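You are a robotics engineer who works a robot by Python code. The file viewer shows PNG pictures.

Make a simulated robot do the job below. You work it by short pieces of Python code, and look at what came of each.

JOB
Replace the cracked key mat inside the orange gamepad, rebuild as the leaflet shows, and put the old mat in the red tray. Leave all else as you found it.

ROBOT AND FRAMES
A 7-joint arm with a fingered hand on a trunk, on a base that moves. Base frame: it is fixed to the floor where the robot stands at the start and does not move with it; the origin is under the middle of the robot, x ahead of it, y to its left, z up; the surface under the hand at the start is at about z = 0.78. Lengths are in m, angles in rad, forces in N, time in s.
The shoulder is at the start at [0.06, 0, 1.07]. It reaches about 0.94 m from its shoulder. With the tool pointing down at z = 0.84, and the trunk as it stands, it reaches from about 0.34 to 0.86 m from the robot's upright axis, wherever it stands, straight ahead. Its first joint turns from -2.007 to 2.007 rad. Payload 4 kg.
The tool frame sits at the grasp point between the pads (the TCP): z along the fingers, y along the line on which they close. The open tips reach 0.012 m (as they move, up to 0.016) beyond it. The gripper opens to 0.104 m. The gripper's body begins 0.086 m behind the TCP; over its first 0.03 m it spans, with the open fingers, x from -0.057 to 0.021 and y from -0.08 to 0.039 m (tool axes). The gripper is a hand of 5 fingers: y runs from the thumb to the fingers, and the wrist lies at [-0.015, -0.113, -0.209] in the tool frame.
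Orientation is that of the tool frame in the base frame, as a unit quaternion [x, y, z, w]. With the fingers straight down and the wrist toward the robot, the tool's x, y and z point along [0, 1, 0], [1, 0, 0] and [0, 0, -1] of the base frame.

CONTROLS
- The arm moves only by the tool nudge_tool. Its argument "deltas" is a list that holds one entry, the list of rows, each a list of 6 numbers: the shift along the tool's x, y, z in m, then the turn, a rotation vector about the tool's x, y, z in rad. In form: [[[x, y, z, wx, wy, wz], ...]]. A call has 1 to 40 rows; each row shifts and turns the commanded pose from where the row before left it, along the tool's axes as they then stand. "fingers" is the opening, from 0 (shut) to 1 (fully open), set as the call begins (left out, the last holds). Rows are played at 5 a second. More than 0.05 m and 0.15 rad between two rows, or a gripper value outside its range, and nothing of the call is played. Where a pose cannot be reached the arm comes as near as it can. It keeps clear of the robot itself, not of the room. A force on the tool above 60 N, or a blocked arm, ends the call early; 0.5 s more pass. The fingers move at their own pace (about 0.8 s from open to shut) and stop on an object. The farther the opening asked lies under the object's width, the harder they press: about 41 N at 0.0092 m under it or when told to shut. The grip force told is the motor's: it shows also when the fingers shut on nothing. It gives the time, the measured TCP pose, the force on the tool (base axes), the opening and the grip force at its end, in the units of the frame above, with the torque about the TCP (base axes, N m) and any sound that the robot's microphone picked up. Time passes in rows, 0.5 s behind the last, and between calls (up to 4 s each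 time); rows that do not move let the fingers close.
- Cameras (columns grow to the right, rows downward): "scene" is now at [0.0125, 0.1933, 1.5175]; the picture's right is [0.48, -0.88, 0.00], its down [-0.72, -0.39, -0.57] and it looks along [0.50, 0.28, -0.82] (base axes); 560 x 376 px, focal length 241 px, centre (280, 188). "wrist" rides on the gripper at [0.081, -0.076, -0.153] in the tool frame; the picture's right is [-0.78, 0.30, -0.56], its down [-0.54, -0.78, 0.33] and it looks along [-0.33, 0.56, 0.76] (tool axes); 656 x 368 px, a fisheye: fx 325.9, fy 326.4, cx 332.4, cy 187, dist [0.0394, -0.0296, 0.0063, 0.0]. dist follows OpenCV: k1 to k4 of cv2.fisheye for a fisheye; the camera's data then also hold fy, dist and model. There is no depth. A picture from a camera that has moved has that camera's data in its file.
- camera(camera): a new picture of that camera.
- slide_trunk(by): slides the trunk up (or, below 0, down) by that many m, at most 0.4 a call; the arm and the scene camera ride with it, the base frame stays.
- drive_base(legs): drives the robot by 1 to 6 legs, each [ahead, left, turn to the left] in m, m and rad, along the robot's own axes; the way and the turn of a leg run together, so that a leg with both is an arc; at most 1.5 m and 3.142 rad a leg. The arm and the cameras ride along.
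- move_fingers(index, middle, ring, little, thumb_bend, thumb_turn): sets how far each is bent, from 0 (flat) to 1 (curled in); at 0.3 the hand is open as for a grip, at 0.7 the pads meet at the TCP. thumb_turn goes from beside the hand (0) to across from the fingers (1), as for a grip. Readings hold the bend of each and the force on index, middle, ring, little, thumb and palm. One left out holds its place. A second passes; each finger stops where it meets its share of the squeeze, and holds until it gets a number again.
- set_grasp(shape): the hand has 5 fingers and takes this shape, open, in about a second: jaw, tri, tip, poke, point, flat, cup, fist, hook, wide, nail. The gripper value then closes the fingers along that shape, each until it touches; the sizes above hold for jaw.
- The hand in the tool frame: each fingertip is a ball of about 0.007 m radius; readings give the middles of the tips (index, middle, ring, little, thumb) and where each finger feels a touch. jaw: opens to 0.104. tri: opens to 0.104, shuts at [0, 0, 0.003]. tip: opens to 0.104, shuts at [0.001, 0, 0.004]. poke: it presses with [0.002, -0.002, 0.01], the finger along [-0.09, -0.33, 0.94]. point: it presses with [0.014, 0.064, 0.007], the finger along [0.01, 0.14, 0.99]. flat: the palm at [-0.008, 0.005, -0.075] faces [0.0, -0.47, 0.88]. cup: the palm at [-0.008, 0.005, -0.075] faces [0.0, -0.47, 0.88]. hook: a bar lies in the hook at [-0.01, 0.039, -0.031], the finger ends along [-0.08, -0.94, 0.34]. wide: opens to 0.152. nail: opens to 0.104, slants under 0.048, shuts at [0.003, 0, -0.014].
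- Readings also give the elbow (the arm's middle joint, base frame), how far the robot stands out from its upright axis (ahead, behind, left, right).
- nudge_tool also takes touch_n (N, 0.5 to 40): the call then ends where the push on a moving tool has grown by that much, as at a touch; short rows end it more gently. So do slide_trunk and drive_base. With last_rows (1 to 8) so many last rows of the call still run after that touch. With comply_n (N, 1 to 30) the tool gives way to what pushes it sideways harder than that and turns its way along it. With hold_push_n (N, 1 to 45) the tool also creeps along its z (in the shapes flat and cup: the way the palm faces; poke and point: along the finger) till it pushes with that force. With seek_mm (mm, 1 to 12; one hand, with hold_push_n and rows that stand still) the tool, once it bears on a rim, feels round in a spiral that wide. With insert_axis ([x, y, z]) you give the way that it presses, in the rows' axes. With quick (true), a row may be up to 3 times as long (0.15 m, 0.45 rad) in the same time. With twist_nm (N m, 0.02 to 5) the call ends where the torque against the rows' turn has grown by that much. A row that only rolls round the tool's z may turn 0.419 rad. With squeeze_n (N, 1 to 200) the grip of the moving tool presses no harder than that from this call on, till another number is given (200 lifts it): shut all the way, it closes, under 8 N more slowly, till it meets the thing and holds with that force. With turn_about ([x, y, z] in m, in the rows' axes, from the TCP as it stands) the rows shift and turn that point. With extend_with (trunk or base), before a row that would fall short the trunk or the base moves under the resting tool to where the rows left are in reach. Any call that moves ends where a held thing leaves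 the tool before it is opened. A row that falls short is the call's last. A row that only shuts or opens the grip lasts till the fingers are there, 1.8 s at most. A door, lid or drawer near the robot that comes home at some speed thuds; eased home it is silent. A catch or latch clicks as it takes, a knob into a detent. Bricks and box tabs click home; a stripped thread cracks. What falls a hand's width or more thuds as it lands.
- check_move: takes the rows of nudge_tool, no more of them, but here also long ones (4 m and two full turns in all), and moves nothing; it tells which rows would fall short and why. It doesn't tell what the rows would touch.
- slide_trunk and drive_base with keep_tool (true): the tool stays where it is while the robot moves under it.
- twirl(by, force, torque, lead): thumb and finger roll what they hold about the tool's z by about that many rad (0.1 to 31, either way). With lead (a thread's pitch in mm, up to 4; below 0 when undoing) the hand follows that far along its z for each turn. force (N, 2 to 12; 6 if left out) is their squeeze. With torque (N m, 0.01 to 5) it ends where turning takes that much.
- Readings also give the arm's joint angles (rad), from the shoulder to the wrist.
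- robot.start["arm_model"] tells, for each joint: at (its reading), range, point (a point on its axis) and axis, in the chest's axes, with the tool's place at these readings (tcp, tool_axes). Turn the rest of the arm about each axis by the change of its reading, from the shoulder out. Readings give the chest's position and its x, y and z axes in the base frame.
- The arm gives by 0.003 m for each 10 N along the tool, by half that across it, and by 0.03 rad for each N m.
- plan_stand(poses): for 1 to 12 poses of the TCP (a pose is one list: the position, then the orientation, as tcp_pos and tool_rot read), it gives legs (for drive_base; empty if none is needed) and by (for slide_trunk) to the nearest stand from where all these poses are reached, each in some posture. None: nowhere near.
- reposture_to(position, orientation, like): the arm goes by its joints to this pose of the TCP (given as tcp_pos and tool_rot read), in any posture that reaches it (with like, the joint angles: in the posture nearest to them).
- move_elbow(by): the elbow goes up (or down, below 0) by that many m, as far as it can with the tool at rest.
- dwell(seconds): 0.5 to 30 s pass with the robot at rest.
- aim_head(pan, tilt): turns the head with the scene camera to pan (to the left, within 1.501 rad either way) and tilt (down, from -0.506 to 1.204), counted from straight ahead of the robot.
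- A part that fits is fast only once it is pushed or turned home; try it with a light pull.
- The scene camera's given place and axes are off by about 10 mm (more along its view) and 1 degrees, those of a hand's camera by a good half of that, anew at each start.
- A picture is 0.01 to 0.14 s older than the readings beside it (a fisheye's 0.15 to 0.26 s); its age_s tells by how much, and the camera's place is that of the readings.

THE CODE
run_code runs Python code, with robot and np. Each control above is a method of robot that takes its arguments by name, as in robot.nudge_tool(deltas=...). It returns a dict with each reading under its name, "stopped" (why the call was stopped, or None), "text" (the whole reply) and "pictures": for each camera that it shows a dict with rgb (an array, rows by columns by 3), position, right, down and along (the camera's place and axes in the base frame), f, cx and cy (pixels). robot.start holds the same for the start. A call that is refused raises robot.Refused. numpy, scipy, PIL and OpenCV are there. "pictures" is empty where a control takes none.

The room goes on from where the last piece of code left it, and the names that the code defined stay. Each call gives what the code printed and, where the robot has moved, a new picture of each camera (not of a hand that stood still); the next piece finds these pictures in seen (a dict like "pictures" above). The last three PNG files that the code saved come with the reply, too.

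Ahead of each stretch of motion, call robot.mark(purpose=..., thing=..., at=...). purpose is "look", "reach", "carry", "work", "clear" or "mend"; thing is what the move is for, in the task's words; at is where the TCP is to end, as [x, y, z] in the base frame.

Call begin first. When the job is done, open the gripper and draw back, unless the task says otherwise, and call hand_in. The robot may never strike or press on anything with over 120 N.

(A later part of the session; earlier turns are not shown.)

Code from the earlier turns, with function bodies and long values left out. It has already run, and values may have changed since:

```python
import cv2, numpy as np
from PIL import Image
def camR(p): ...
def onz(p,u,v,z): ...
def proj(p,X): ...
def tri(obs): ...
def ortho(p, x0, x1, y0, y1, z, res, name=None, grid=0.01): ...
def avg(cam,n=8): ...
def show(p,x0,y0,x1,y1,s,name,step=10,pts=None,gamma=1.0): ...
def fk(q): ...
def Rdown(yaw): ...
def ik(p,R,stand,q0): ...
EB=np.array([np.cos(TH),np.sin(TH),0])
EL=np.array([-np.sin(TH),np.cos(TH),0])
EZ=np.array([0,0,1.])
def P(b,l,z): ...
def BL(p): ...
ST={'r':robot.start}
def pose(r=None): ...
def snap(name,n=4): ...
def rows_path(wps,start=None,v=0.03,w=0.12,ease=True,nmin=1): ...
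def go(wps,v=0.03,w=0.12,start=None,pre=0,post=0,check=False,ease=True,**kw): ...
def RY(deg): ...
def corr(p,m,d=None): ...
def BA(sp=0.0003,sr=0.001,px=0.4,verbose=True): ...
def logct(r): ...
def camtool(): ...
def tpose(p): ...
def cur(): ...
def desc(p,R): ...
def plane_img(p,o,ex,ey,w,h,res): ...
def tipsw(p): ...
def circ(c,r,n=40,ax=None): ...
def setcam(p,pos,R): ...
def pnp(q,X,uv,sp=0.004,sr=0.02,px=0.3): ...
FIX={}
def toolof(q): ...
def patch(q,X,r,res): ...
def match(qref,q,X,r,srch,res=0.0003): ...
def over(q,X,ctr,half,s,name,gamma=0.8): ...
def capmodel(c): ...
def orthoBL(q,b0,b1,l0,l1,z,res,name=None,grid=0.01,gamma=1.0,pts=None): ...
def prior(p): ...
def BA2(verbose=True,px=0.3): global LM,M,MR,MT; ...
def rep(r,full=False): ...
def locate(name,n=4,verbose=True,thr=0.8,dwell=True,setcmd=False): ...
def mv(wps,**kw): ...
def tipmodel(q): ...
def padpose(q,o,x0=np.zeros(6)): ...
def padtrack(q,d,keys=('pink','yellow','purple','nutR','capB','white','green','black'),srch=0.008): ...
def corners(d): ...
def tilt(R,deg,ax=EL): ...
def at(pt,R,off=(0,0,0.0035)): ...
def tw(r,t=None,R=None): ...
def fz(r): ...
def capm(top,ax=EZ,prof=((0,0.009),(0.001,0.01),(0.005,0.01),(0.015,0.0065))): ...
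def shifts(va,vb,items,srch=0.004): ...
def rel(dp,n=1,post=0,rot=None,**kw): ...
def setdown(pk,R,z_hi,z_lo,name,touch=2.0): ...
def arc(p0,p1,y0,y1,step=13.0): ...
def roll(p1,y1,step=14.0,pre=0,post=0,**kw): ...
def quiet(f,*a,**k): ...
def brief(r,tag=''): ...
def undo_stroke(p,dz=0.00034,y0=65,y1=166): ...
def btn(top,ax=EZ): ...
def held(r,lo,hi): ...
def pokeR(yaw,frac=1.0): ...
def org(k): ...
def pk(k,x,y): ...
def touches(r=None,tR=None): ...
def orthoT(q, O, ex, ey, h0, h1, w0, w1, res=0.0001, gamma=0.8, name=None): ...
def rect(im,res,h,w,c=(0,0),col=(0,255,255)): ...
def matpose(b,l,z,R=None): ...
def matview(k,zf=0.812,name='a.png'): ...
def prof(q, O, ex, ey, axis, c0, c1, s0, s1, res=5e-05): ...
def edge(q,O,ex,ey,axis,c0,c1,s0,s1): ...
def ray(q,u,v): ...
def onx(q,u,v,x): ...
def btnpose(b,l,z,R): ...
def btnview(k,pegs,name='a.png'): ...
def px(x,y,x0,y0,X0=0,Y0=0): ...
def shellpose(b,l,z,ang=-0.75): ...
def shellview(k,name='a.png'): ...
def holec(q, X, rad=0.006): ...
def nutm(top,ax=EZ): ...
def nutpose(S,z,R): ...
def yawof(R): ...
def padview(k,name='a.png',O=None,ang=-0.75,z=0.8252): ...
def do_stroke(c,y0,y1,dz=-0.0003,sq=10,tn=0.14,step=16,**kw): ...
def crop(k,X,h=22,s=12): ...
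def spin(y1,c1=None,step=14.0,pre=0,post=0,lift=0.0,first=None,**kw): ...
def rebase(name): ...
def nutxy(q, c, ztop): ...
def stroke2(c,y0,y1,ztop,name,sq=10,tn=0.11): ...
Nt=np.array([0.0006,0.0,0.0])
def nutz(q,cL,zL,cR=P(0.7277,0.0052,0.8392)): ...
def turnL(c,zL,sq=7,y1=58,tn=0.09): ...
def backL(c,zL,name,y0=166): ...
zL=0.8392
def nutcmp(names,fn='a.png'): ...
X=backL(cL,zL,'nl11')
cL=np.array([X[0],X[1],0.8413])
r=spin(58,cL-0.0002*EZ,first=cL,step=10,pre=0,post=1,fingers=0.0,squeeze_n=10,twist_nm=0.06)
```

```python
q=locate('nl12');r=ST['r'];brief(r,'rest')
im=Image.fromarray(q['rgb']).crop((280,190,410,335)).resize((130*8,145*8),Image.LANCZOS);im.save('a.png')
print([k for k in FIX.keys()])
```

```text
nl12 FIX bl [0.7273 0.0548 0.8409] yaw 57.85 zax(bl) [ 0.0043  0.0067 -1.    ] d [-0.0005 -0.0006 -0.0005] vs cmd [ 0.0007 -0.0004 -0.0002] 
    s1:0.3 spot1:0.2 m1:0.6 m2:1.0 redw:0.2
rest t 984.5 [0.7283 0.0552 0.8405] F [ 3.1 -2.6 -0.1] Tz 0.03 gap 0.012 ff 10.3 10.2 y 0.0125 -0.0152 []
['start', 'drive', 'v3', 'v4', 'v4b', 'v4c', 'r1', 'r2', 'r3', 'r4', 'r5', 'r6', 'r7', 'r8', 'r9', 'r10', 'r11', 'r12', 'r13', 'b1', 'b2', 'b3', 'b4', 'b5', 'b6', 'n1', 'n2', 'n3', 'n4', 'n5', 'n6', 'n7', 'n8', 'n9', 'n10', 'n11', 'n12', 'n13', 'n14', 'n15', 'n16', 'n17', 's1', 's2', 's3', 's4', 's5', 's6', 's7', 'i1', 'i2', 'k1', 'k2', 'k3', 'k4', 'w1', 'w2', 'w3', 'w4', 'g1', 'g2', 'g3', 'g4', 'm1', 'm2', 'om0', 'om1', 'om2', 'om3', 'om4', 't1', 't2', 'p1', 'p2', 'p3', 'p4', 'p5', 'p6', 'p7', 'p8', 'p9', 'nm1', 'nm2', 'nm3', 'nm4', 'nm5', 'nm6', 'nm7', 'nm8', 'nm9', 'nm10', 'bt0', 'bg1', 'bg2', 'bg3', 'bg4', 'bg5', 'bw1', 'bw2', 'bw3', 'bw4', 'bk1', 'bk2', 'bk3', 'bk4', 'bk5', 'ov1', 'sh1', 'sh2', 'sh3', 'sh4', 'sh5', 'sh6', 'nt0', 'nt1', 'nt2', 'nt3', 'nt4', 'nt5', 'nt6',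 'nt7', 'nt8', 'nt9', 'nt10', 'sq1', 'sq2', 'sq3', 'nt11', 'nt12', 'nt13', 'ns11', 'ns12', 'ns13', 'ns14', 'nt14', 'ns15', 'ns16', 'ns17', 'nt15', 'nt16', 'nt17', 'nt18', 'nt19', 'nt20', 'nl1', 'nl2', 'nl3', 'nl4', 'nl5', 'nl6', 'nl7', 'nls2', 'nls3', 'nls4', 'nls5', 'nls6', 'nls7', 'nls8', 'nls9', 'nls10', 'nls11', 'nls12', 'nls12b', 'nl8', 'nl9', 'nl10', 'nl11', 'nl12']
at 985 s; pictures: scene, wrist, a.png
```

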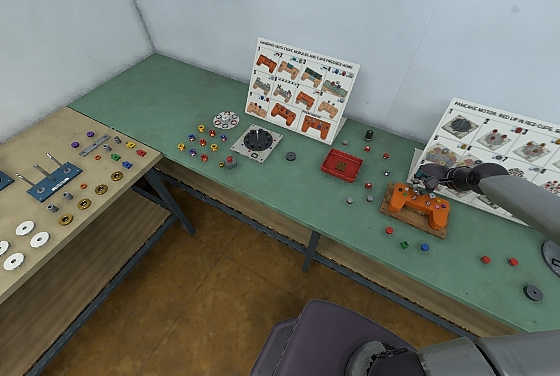

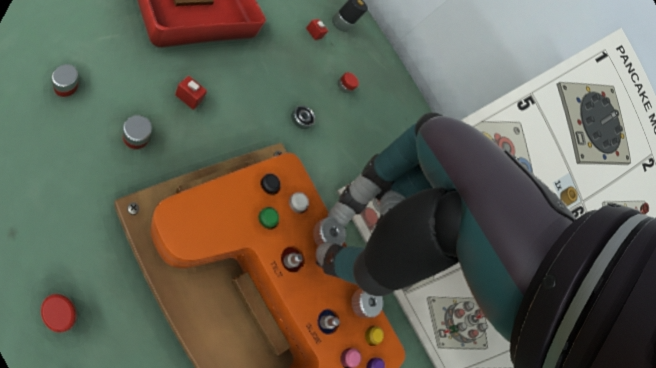

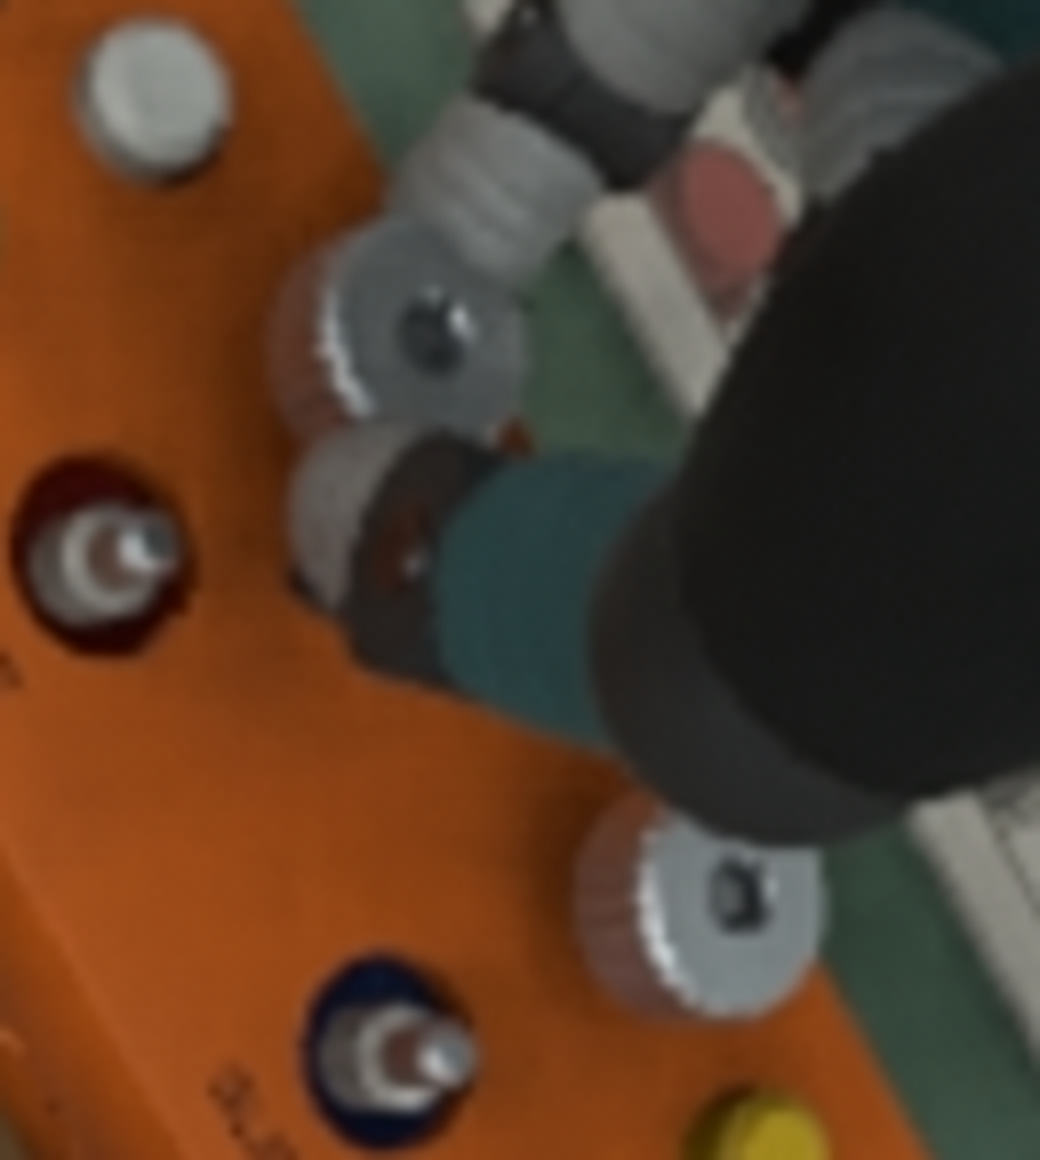

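```python
a=padview('nl12',None);b=padview('nl8',None)
Image.fromarray(np.vstack([a,b])).save('a.png')
for k in ['nl8','nl9','nl10','nl11','nl12']:
    q=FIX[k];print(k,BL(nutxy(q,P(0.7262,0.056,0.8392),0.8392)),BL(nutxy(q,P(0.727,0.006,0.8392),0.8392)))
```

```text
nl8 [0.7269 0.0558 0.8392] [0.7275 0.0053 0.8392]
nl9 [0.7264 0.0566 0.8392] [0.7272 0.0071 0.8392]
nl10 [0.7259 0.0565 0.8392] [0.7267 0.0065 0.8392]
nl11 [0.7263 0.0553 0.8392] [0.7263 0.0058 0.8392]
nl12 [0.7265 0.0557 0.8392] [0.728  0.0056 0.8392]
at 985 s; pictures: a.png
```

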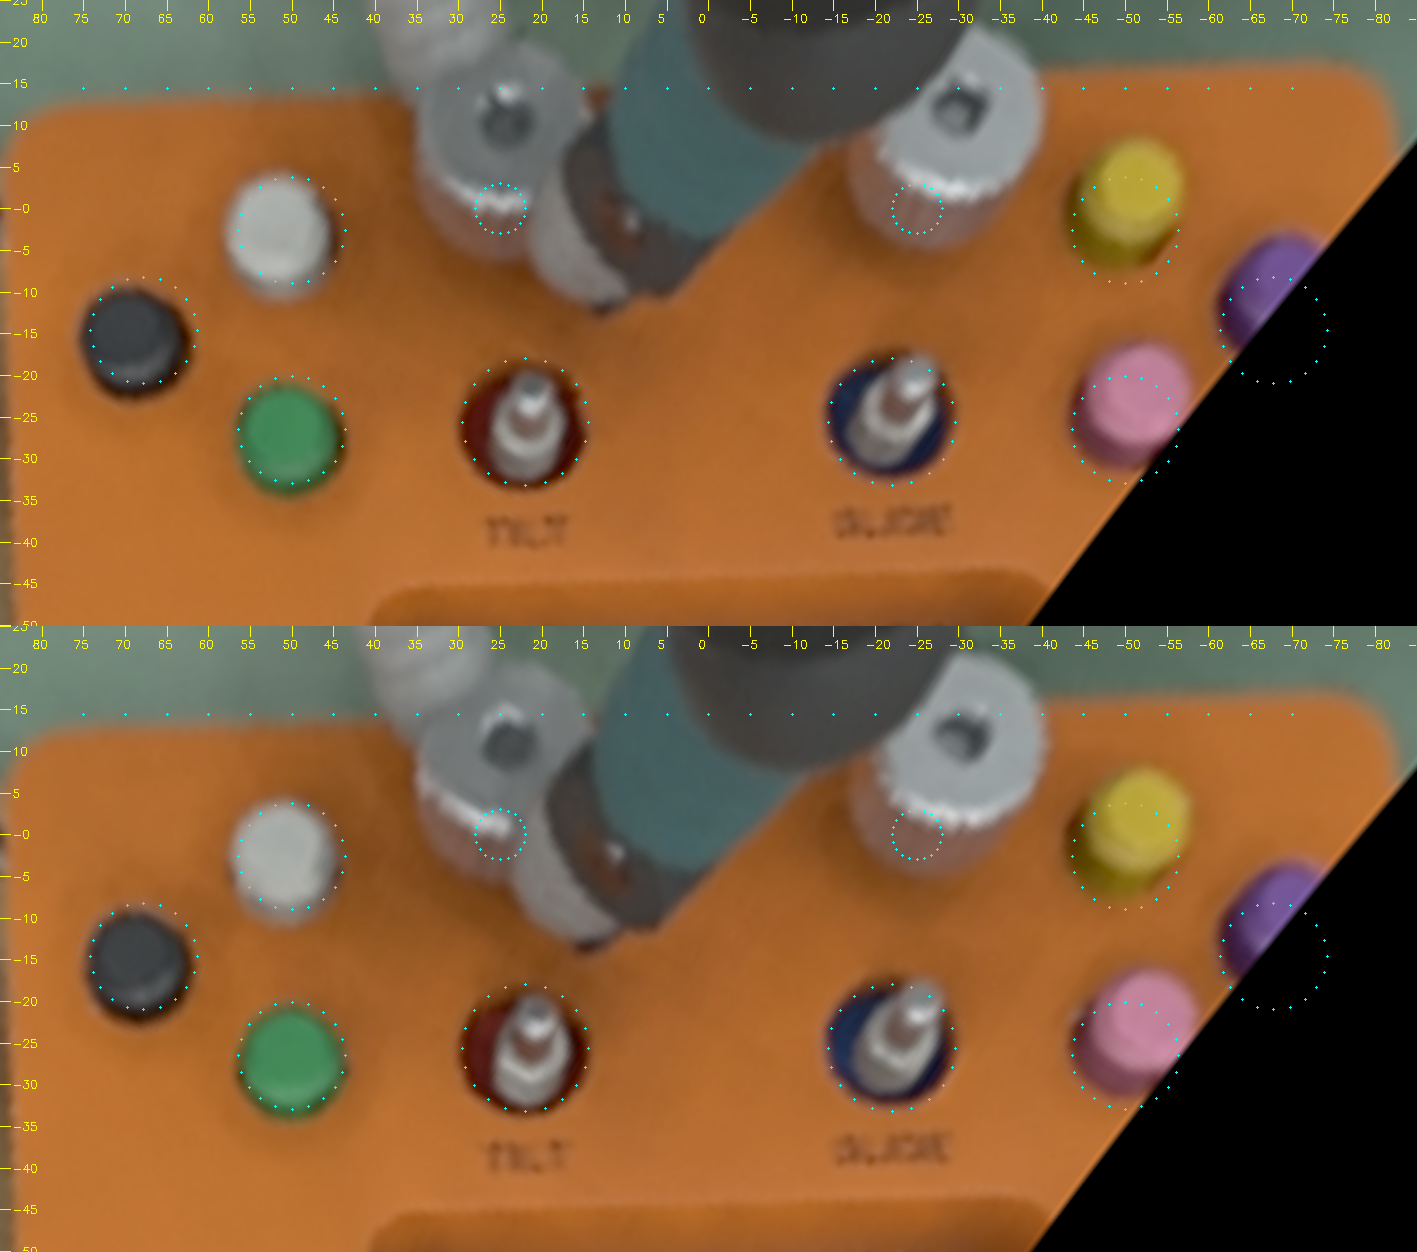

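```python
for k in ['v4','v4b','v4c','r1','r2','r3','b1','b2','n1','n2','n3','n4','n5','n6','n7','n8','n9','n10','n11','n12','s1','s2','sh5','sh6','sq3','nt14','nt20','nl1','nl7','nl12']:
    q=FIX[k]
    try: print(k,BL(q['position']),round(yawof(toolof(q)[1]),1))
    except Exception as e: print(k,BL(q['position']))
```

```text
v4 [ 0.6093 -0.0335  1.0355] 111.3
v4b [ 0.6113 -0.0346  1.0344] 111.5
v4c [ 0.6126 -0.036   1.035 ] 112.5
r1 [ 0.6189 -0.0363  1.0006] 112.5
r2 [ 0.6183 -0.0364  0.9988] 112.5
r3 [ 0.6183 -0.0369  1.0269] 112.9
b1 [ 0.6177 -0.0524  1.0273] 90.7
b2 [ 0.6214 -0.0537  1.0179] 90.9
n1 [ 0.6412 -0.083   1.0163] 112.8
n2 [0.6074 0.0124 1.0072] 62.8
n3 [0.6053 0.0108 0.9932] 62.8
n4 [0.6045 0.009  0.9963] 63.5
n5 [ 0.784  -0.1049  0.9968] 182.0
n6 [ 0.7845 -0.1044  0.9955] 182.0
n7 [0.6058 0.0247 0.9972] 56.2
n8 [ 0.776  -0.1075  1.004 ] 178.7
n9 [ 0.7753 -0.1072  1.0169] 178.7
n10 [ 0.4426 -0.0143  0.9501] 112.7
n11 [0.6037 0.0635 1.008 ] 62.3
n12 [ 0.7673 -0.0602  0.9953] 174.7
s1 [0.6209 0.1161 1.0183] 22.9
s2 [0.6253 0.1156 0.977 ] 21.9
sh5 [0.6247 0.1165 0.9765] 21.9
sh6 [0.6246 0.1155 0.9775] 22.2
sq3 [ 0.5751 -0.126   0.9654] 114.0
nt14 [0.6082 0.0258 0.9959] 54.2
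nt20 [0.6116 0.0557 1.0099] 46.6
nl1 [0.4432 0.0373 0.9501] 112.6
nl7 [ 0.7626 -0.06    0.9978] 172.2
nl12 [0.6069 0.0698 0.995 ] 57.9
at 985 s; pictures: none, as the robot has not moved
```

```python
a=padview('n11',None,ang=0.5);b=padview('nl12',None,ang=1.0)
Image.fromarray(np.vstack([a,b])).save('a.png')
a=padview('n12',None,ang=0.5);b=padview('nl11',None,ang=0.5)
Image.fromarray(np.vstack([a,b])).save('b.png')
```

```text
at 985 s; pictures: a.png, b.png
```

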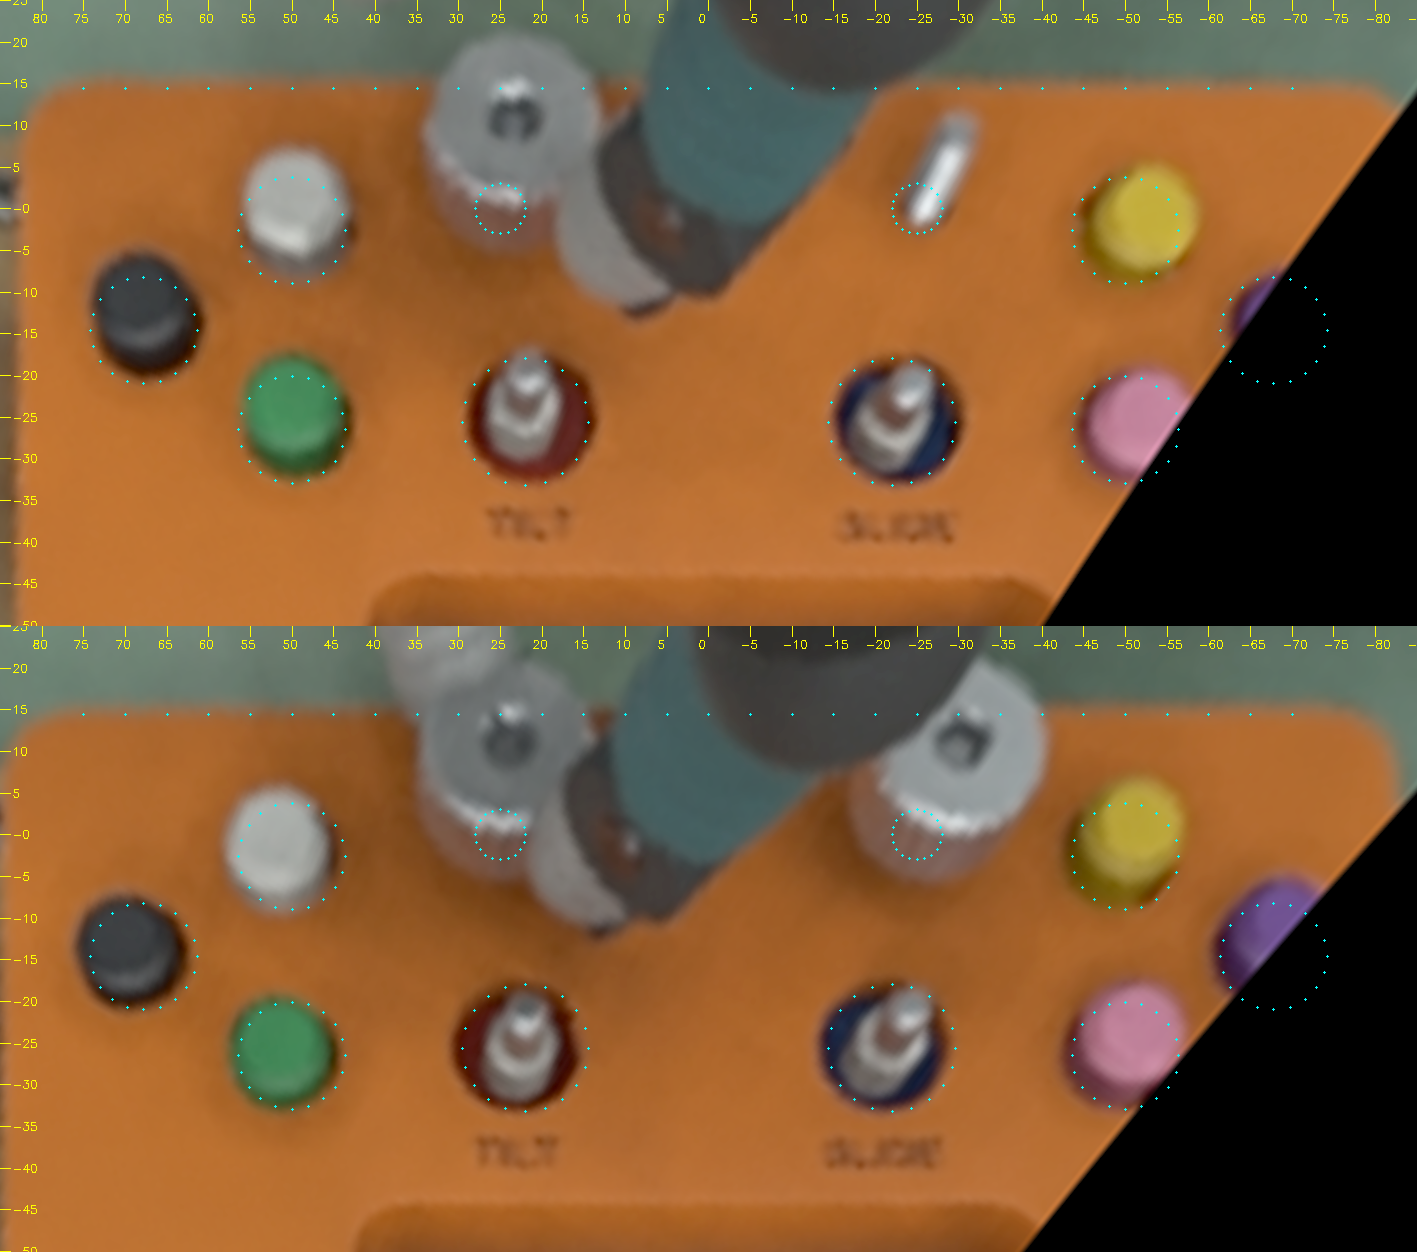

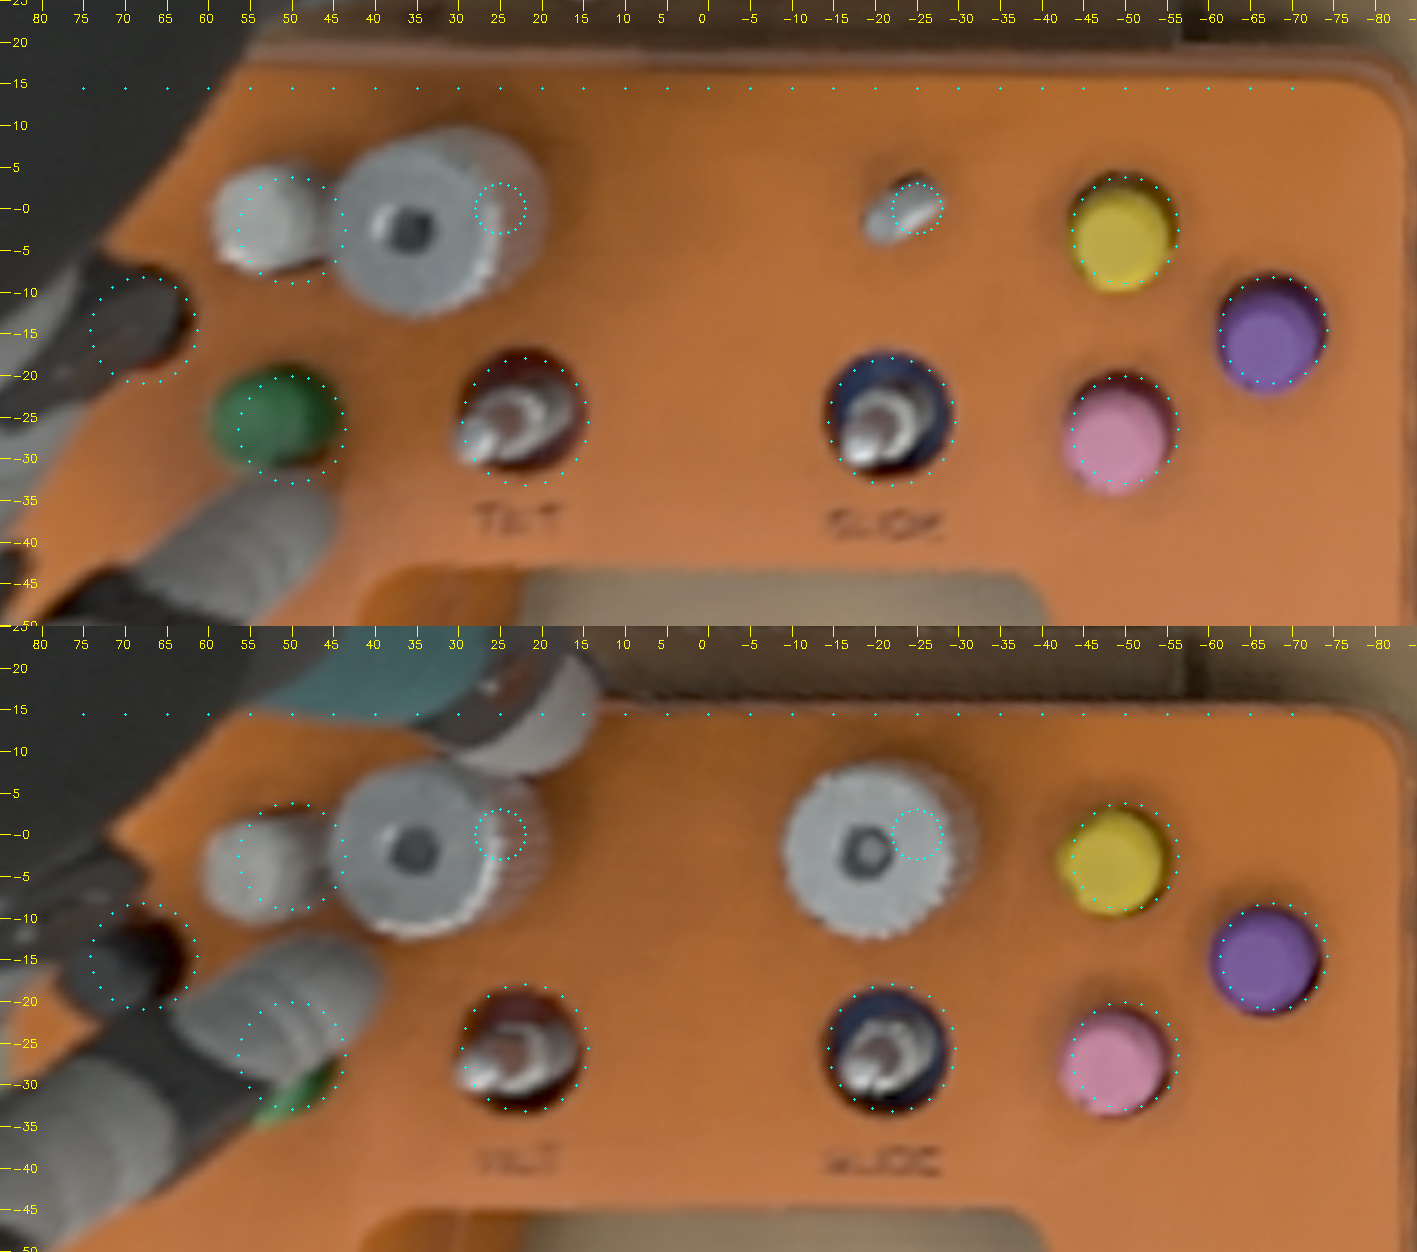

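```python
X=backL(cL,zL,'nl13')
cL=np.array([X[0],X[1],0.8413])
r=spin(110,cL-0.0001*EZ,first=cL,step=9,pre=0,post=2,fingers=0.0,squeeze_n=10,twist_nm=0.06)
brief(r,'turn');print(yawof(pose(r)[1]), r['stopped'])
nutcmp(['nl11','nl13'])
```

```text
nut [0.7263 0.0566 0.8387] R [0.7274 0.0066] hand [0.7267 0.0563 0.8418]
t 991.8 bl [0.7283 0.0578 0.8411] yaw 130.3 zax [0.0021 0.0019] F [ 4.8  0.7 -0.7] T [ 0.   -0.02  0.05] gap 0.0102 grip 9.5 ff [8.8, 11.6] tips [0.0008, 0.0108, 0.004] [-0.0006, -0.0171, 0.003] stop stopped in row 7: the torque grew by the amount asked; the commanded pose is now the measured one
    touch: [[0.0021, 0.0057, 0.0039], -, -, -, [0.003, -0.0107, 0.0034]]
    stopped in row 7: the torque grew by the amount asked; the commanded pose is now the measured one
turn t 991.8 [0.7283 0.0578 0.8411] F [ 4.8  0.7 -0.7] Tz 0.05 gap 0.0102 ff 8.8 11.6 y 0.0108 -0.0171 ['stopped in row 7: the torque grew by the amount asked; the commanded pose is now the measured one']
130.34797716527174 stopped in row 7: the torque grew by the amount asked; the commanded pose is now the measured one
at 992 s; pictures: scene, wrist, a.png
```

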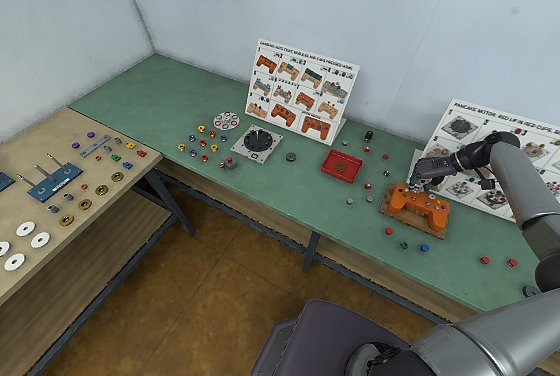

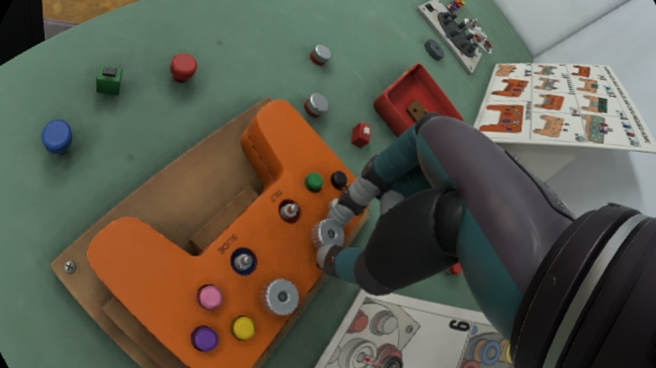

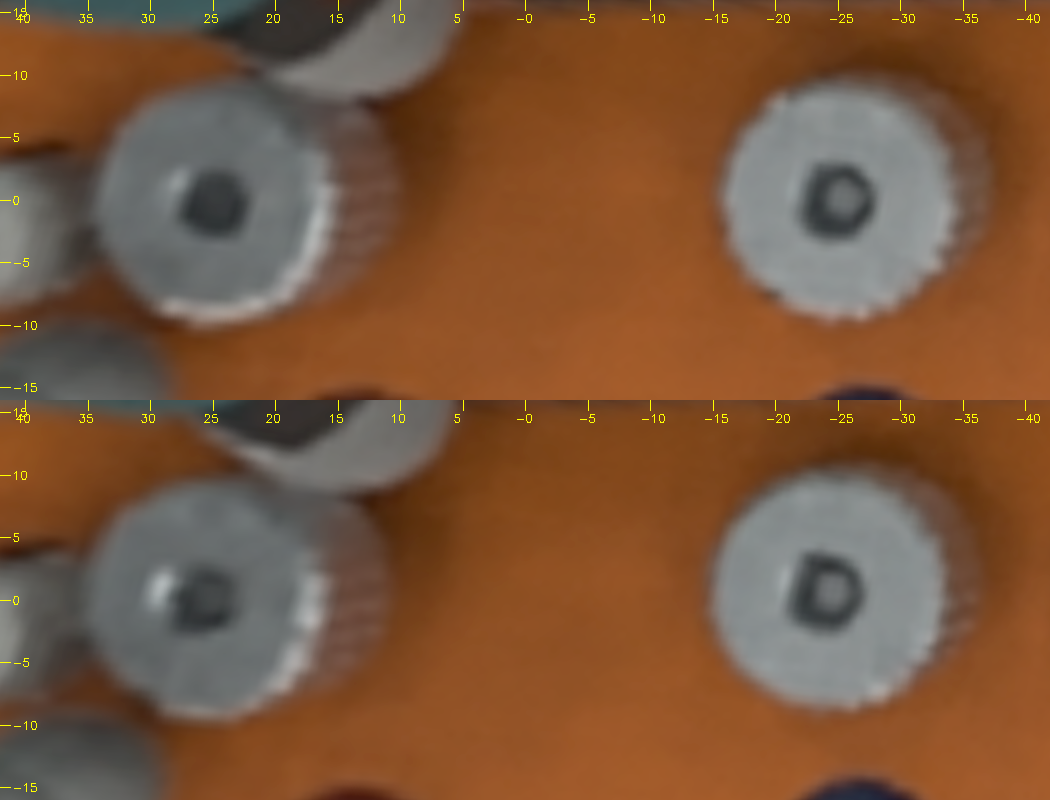

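```python
ST['cmd']=(pose(r)[0],RY(yawof(pose(r)[1])))
p0,R0=ST['cmd']
# reading-based pose differs from the camera-based one by about (+0.001,+0.0005); keep that offset
c=P(0.7272,0.0568,0.8418)
r,_=quiet(spin,88,c,step=15,pre=2,lift=0.001,fingers=0.25);brief(r,'back')
q=rebase('nl14');X=nutxy(q,cL,0.8392);print('nut',BL(X),'hand',BL(ST['fix'][0]+ST['fix'][1]@Nt))
padview('nl14','a.png',ang=0.5);tw(ST['r'],*ST['fix'])
```

```text
back t 995.4 [0.7288 0.0556 0.8419] F [-0.9 -0.1  0. ] Tz -0.01 gap 0.0254 ff 0.1 0.0 y 0.0206 -0.022 []
nut [0.7264 0.056  0.8392] hand [0.7259 0.0573 0.8417]
bend [0.59, 0.93, 0.95, 0.96, 0.61, 1.0] ff [0.0, 0.0, 0.0, 0.0, 0.1, 0.0] F [0.6, -0.7, -0.4]
[[0.7354 0.0757 0.8376]
 [0.7328 0.0515 0.8895]
 [0.7463 0.0405 0.8978]
 [0.7567 0.0351 0.9037]
 [0.7179 0.0368 0.839 ]]
at 996 s; pictures: scene, wrist, a.png
```

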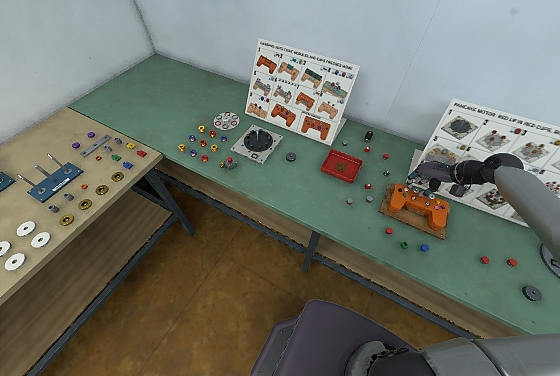

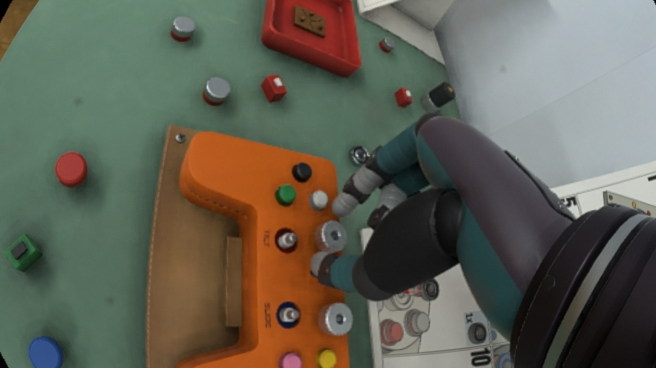

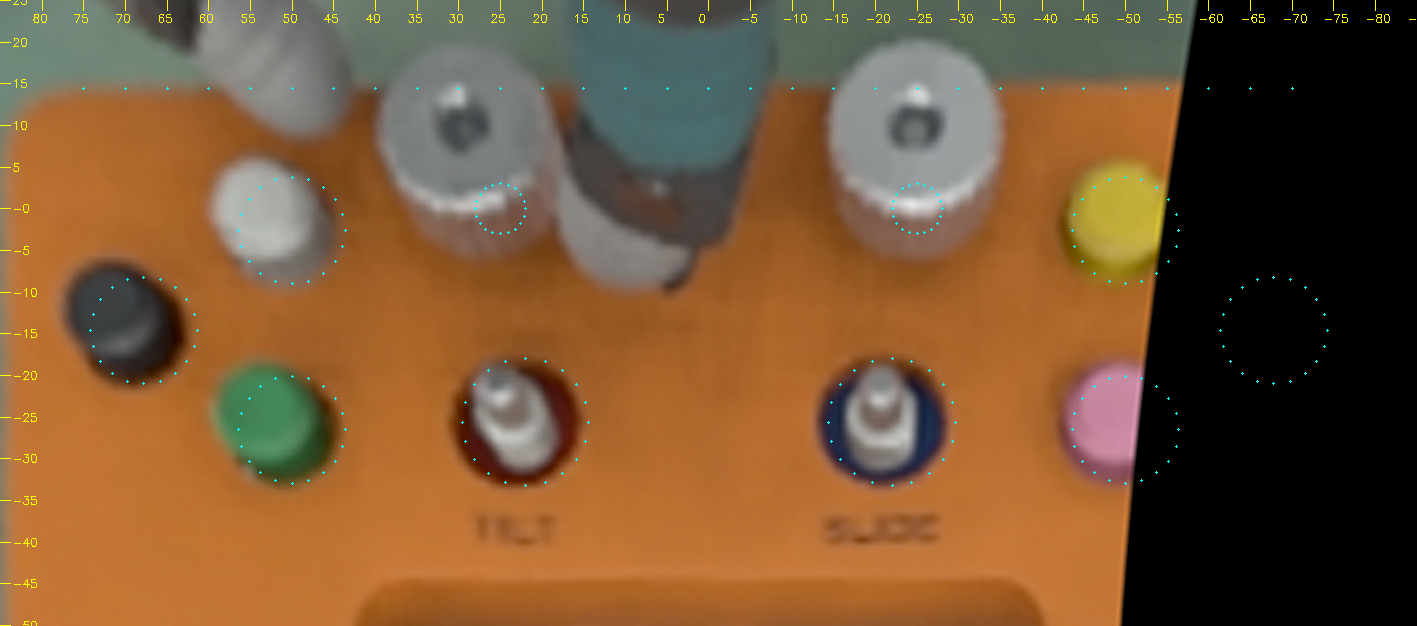

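```python
t,R=ST['cmd']
c=np.array([X[0],X[1],0.8393])+R@np.array([0.0006,0,0])
r=rel(c-R@Nt-t,n=2,post=1,touch_n=3)
if not r['stopped']:
    r=spin(62,None,step=5,pre=3,post=2,fingers=0.0,squeeze_n=10,twist_nm=0.09,touch_n=7)
    brief(r,'snug');print(yawof(pose(r)[1]))
```

```text
t 996.8 bl [0.7271 0.0553 0.8388] yaw 88.4 zax [-0.0026 -0.001 ] F [0.2 0.6 0.1] T [ 0.    0.01 -0.02] gap 0.0254 grip 0.1 ff [0.1, 0.0] tips [-0.0005, 0.0206, 0.0041] [-0.0006, -0.022, 0.0028] stop None
t 1001.1 bl [0.7269 0.0555 0.8388] yaw 62.2 zax [-0.0032  0.0024] F [-1.2  2.6 -0.1] T [ 0.02 -0.02  0.05] gap 0.0116 grip 10.0 ff [10.0, 9.8] tips [0.0008, 0.013, 0.0049] [0.0005, -0.0146, 0.0029] stop None
    mean force: [-2.05, 0.55, -0.1]
    touch: [[-0.0001, 0.0093, 0.0033], -, -, -, [-0.0001, -0.009, 0.0026]]
snug t 1001.1 [0.7269 0.0555 0.8388] F [-1.7  1.3 -0.1] Tz 0.05 gap 0.0116 ff 10.0 9.8 y 0.013 -0.0146 []
62.2332706505216
at 1001 s; pictures: scene, wrist
```

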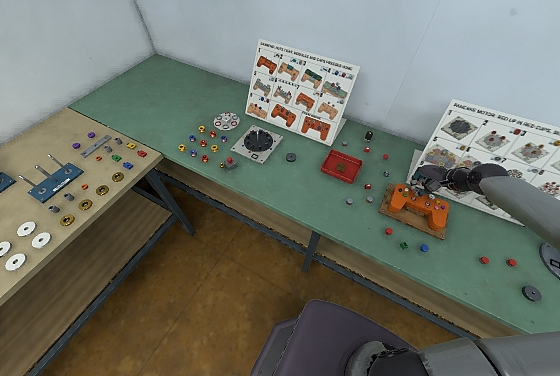

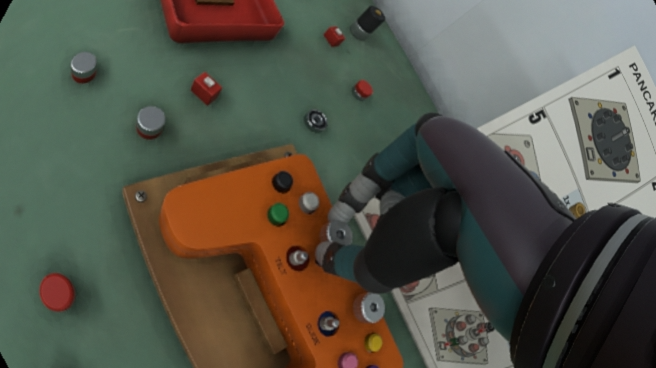

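```python
q=locate('nl15');brief(ST['r'],'rest');print([l for l in ST['r']['text'].split('\n') if 'torque' in l or 'mean' in l])
a=padview('nl15',None,ang=0);b=padview('nl12',None,ang=0)
Image.fromarray(np.vstack([a,b])).save('a.png')
print(BL(nutxy(q,P(0.7262,0.056,0.8392),0.8392)),BL(nutxy(q,P(0.726,0.006,0.8392),0.8392)))
```

```text
nl15 FIX bl [0.7257 0.0564 0.8392] yaw 62.23 zax(bl) [-0.0023  0.0032 -1.    ] d [-0.0014  0.0009 -0.0001] vs cmd [-0.0005  0.0006 -0.0001] 
    s1:0.4 spot1:0.2 m1:0.9 m2:0.7 redw:0.1
rest t 1001.6 [0.7272 0.0553 0.8388] F [-1.4  1.5 -0.1] Tz 0.02 gap 0.0113 ff 10.6 10.0 y 0.013 -0.0146 []
['mean force: [-1.84, 0.83, -0.12]', 'wrist_torque: [0.01, 0.02, 0.02]']
[0.7281 0.0545 0.8392] [0.7281 0.0047 0.8392]
at 1002 s; pictures: scene, wrist, a.png
```

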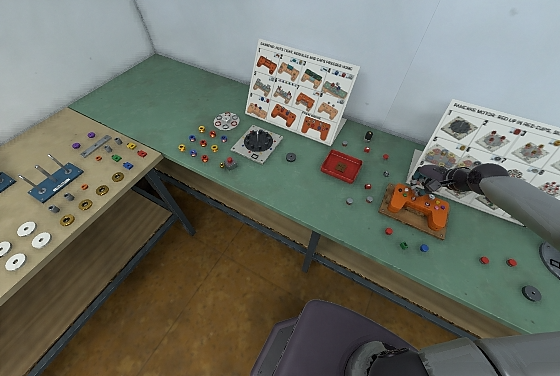

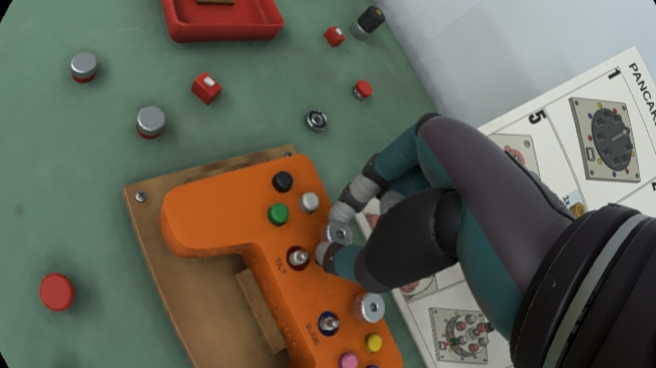

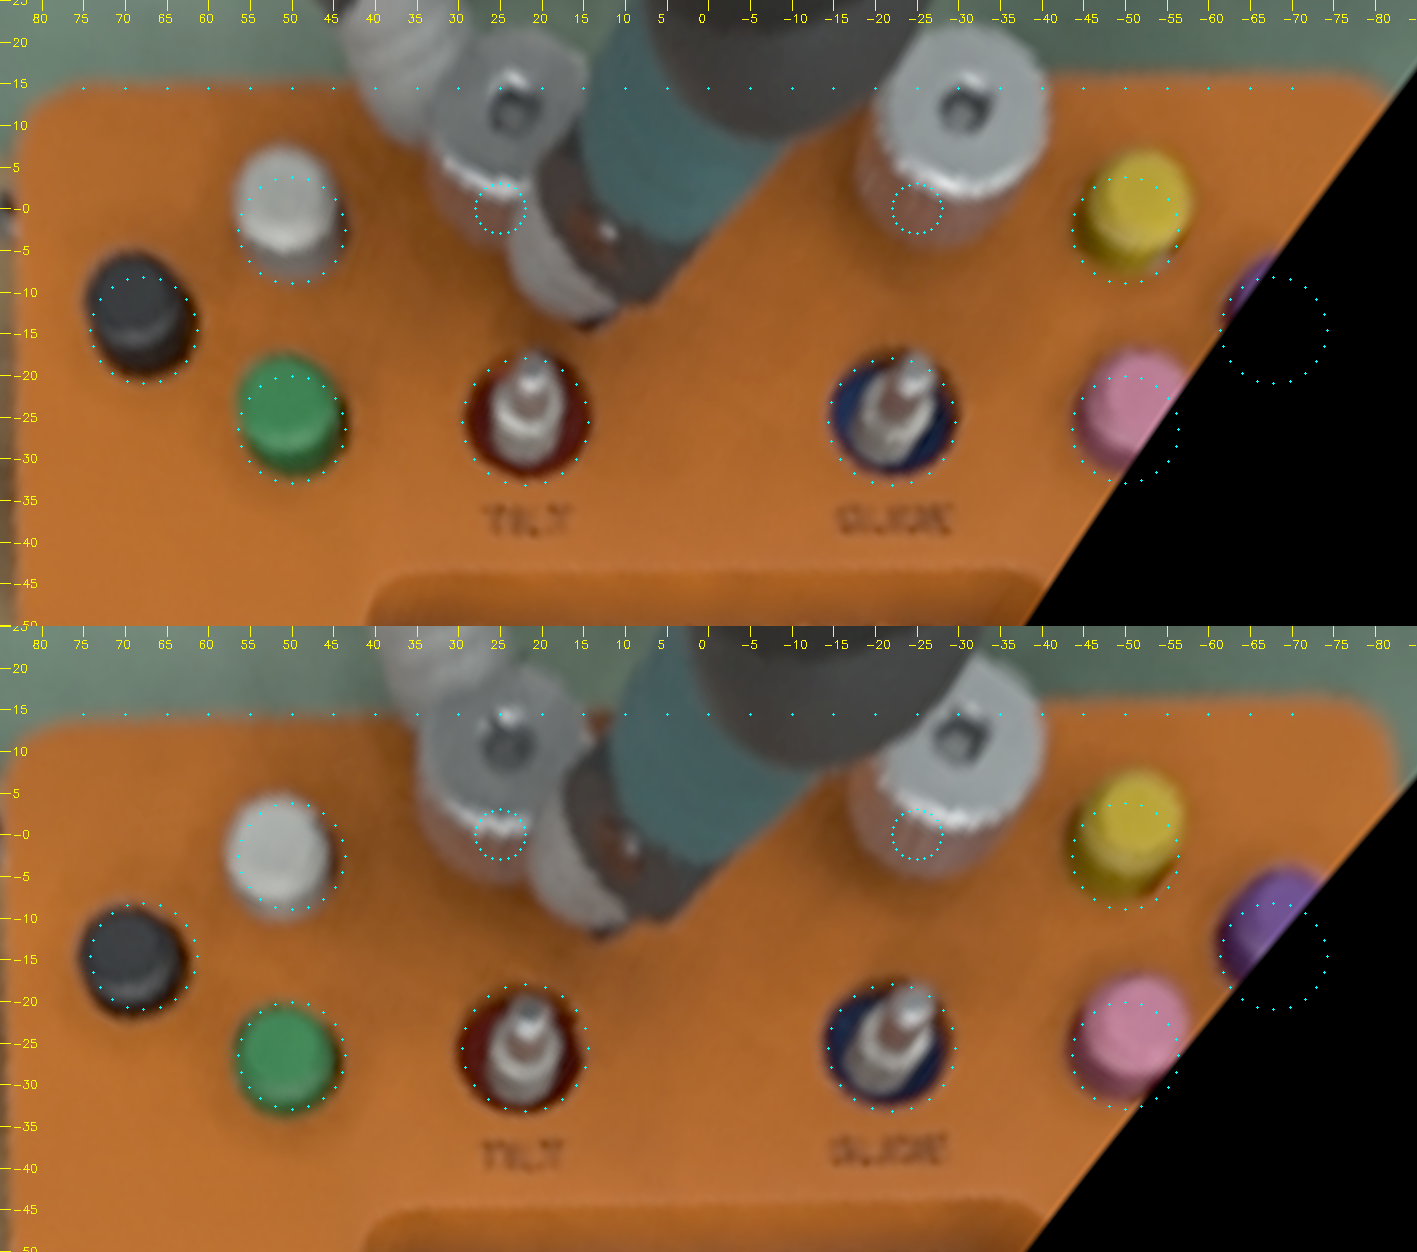

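```python
rc=robot.camera(camera='wrist');print(rc.keys())
def meanT(n=12):
    T=[];F=[]
    for i in range(n):
        rr=robot.dwell(seconds=0.5);T.append(rr['wrist_torque']);F.append(rr['wrist_force'])
    T=np.array(T);F=np.array(F);ST['r']=rr
    print('T',T.mean(0).round(3),'sd',T.std(0).round(3),'F',F.mean(0).round(2),'Tz seq',T[:,2]);return T,F
if 'wrist_torque' in rc:
    print([robot.camera(camera='wrist')['wrist_torque'] for i in range(10)])
else:
    meanT(10)
```

```text
dict_keys(['stopped', 'text', 'taken', 'pictures'])
T [-0.     0.002  0.033] sd [0.016 0.019 0.028] F [-0.17  0.07  0.27] Tz seq [ 0.06  0.03  0.08  0.03  0.02  0.02  0.03  0.01 -0.02  0.07]
at 1007 s; pictures: scene, wrist
```

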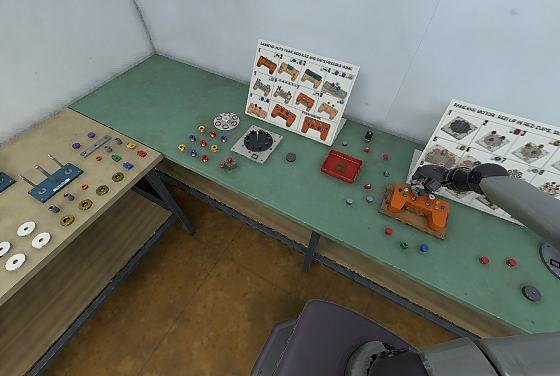

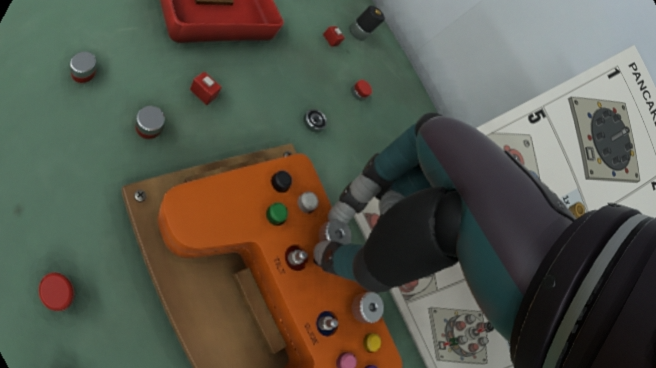

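```python
qa=locate('nl16',n=16,dwell=False)
r=spin(56,None,step=2,post=1,twist_nm=0.07);brief(r,'snug')
T,F=meanT(4)
qb=locate('nl17',n=16,dwell=False)
def zc(q,box=(318,215,358,255),s=16):
    im=Image.fromarray(np.clip((q['rgb']/255.)**0.8*255,0,255).astype(np.uint8)).crop(box);return np.array(im.resize((im.width*s,im.height*s),Image.LANCZOS))
Image.fromarray(np.hstack([zc(qa),zc(qb)])).save('a.png')
```

```text
nl16 FIX bl [0.7262 0.056  0.8394] yaw 62.21 zax(bl) [-0.0024  0.0033 -1.    ] d [-0.001   0.0007  0.    ] vs cmd [-0.0001  0.0002  0.0001] 
    s1:0.4 spot1:0.3 m1:0.5 m2:0.9 redw:0.3
t 1008.3 bl [0.7266 0.0562 0.8384] yaw 56.2 zax [-0.0028 -0.0003] F [-1.4  2.2  0.2] T [ 0.02 -0.01 -0.01] gap 0.0106 grip 9.9 ff [7.0, 7.3] tips [0.0008, 0.013, 0.0049] [0.003, -0.0132, 0.0025] stop None
    touch: [[-0.0001, 0.0071, 0.0041], -, -, -, [0.0015, -0.0081, 0.0027]]
snug t 1008.3 [0.7266 0.0562 0.8384] F [-1.4  2.2  0.2] Tz -0.01 gap 0.0106 ff 7.0 7.3 y 0.013 -0.0132 []
T [ 0.028  0.012 -0.015] sd [0.023 0.013 0.011] F [-2.8   2.7  -0.22] Tz seq [ 0.   -0.03 -0.02 -0.01]
nl17 FIX bl [0.7254 0.0577 0.8394] yaw 56.14 zax(bl) [-0.0047  0.0018 -1.    ] d [-0.0004  0.0003  0.0002] vs cmd [-0.0007  0.002   0.0001] 
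    s1:0.5 s3:0.2 spot1:0.1 m1:0.5 m2:0.2 redw:0.1
at 1010 s; pictures: scene, wrist, a.png
```

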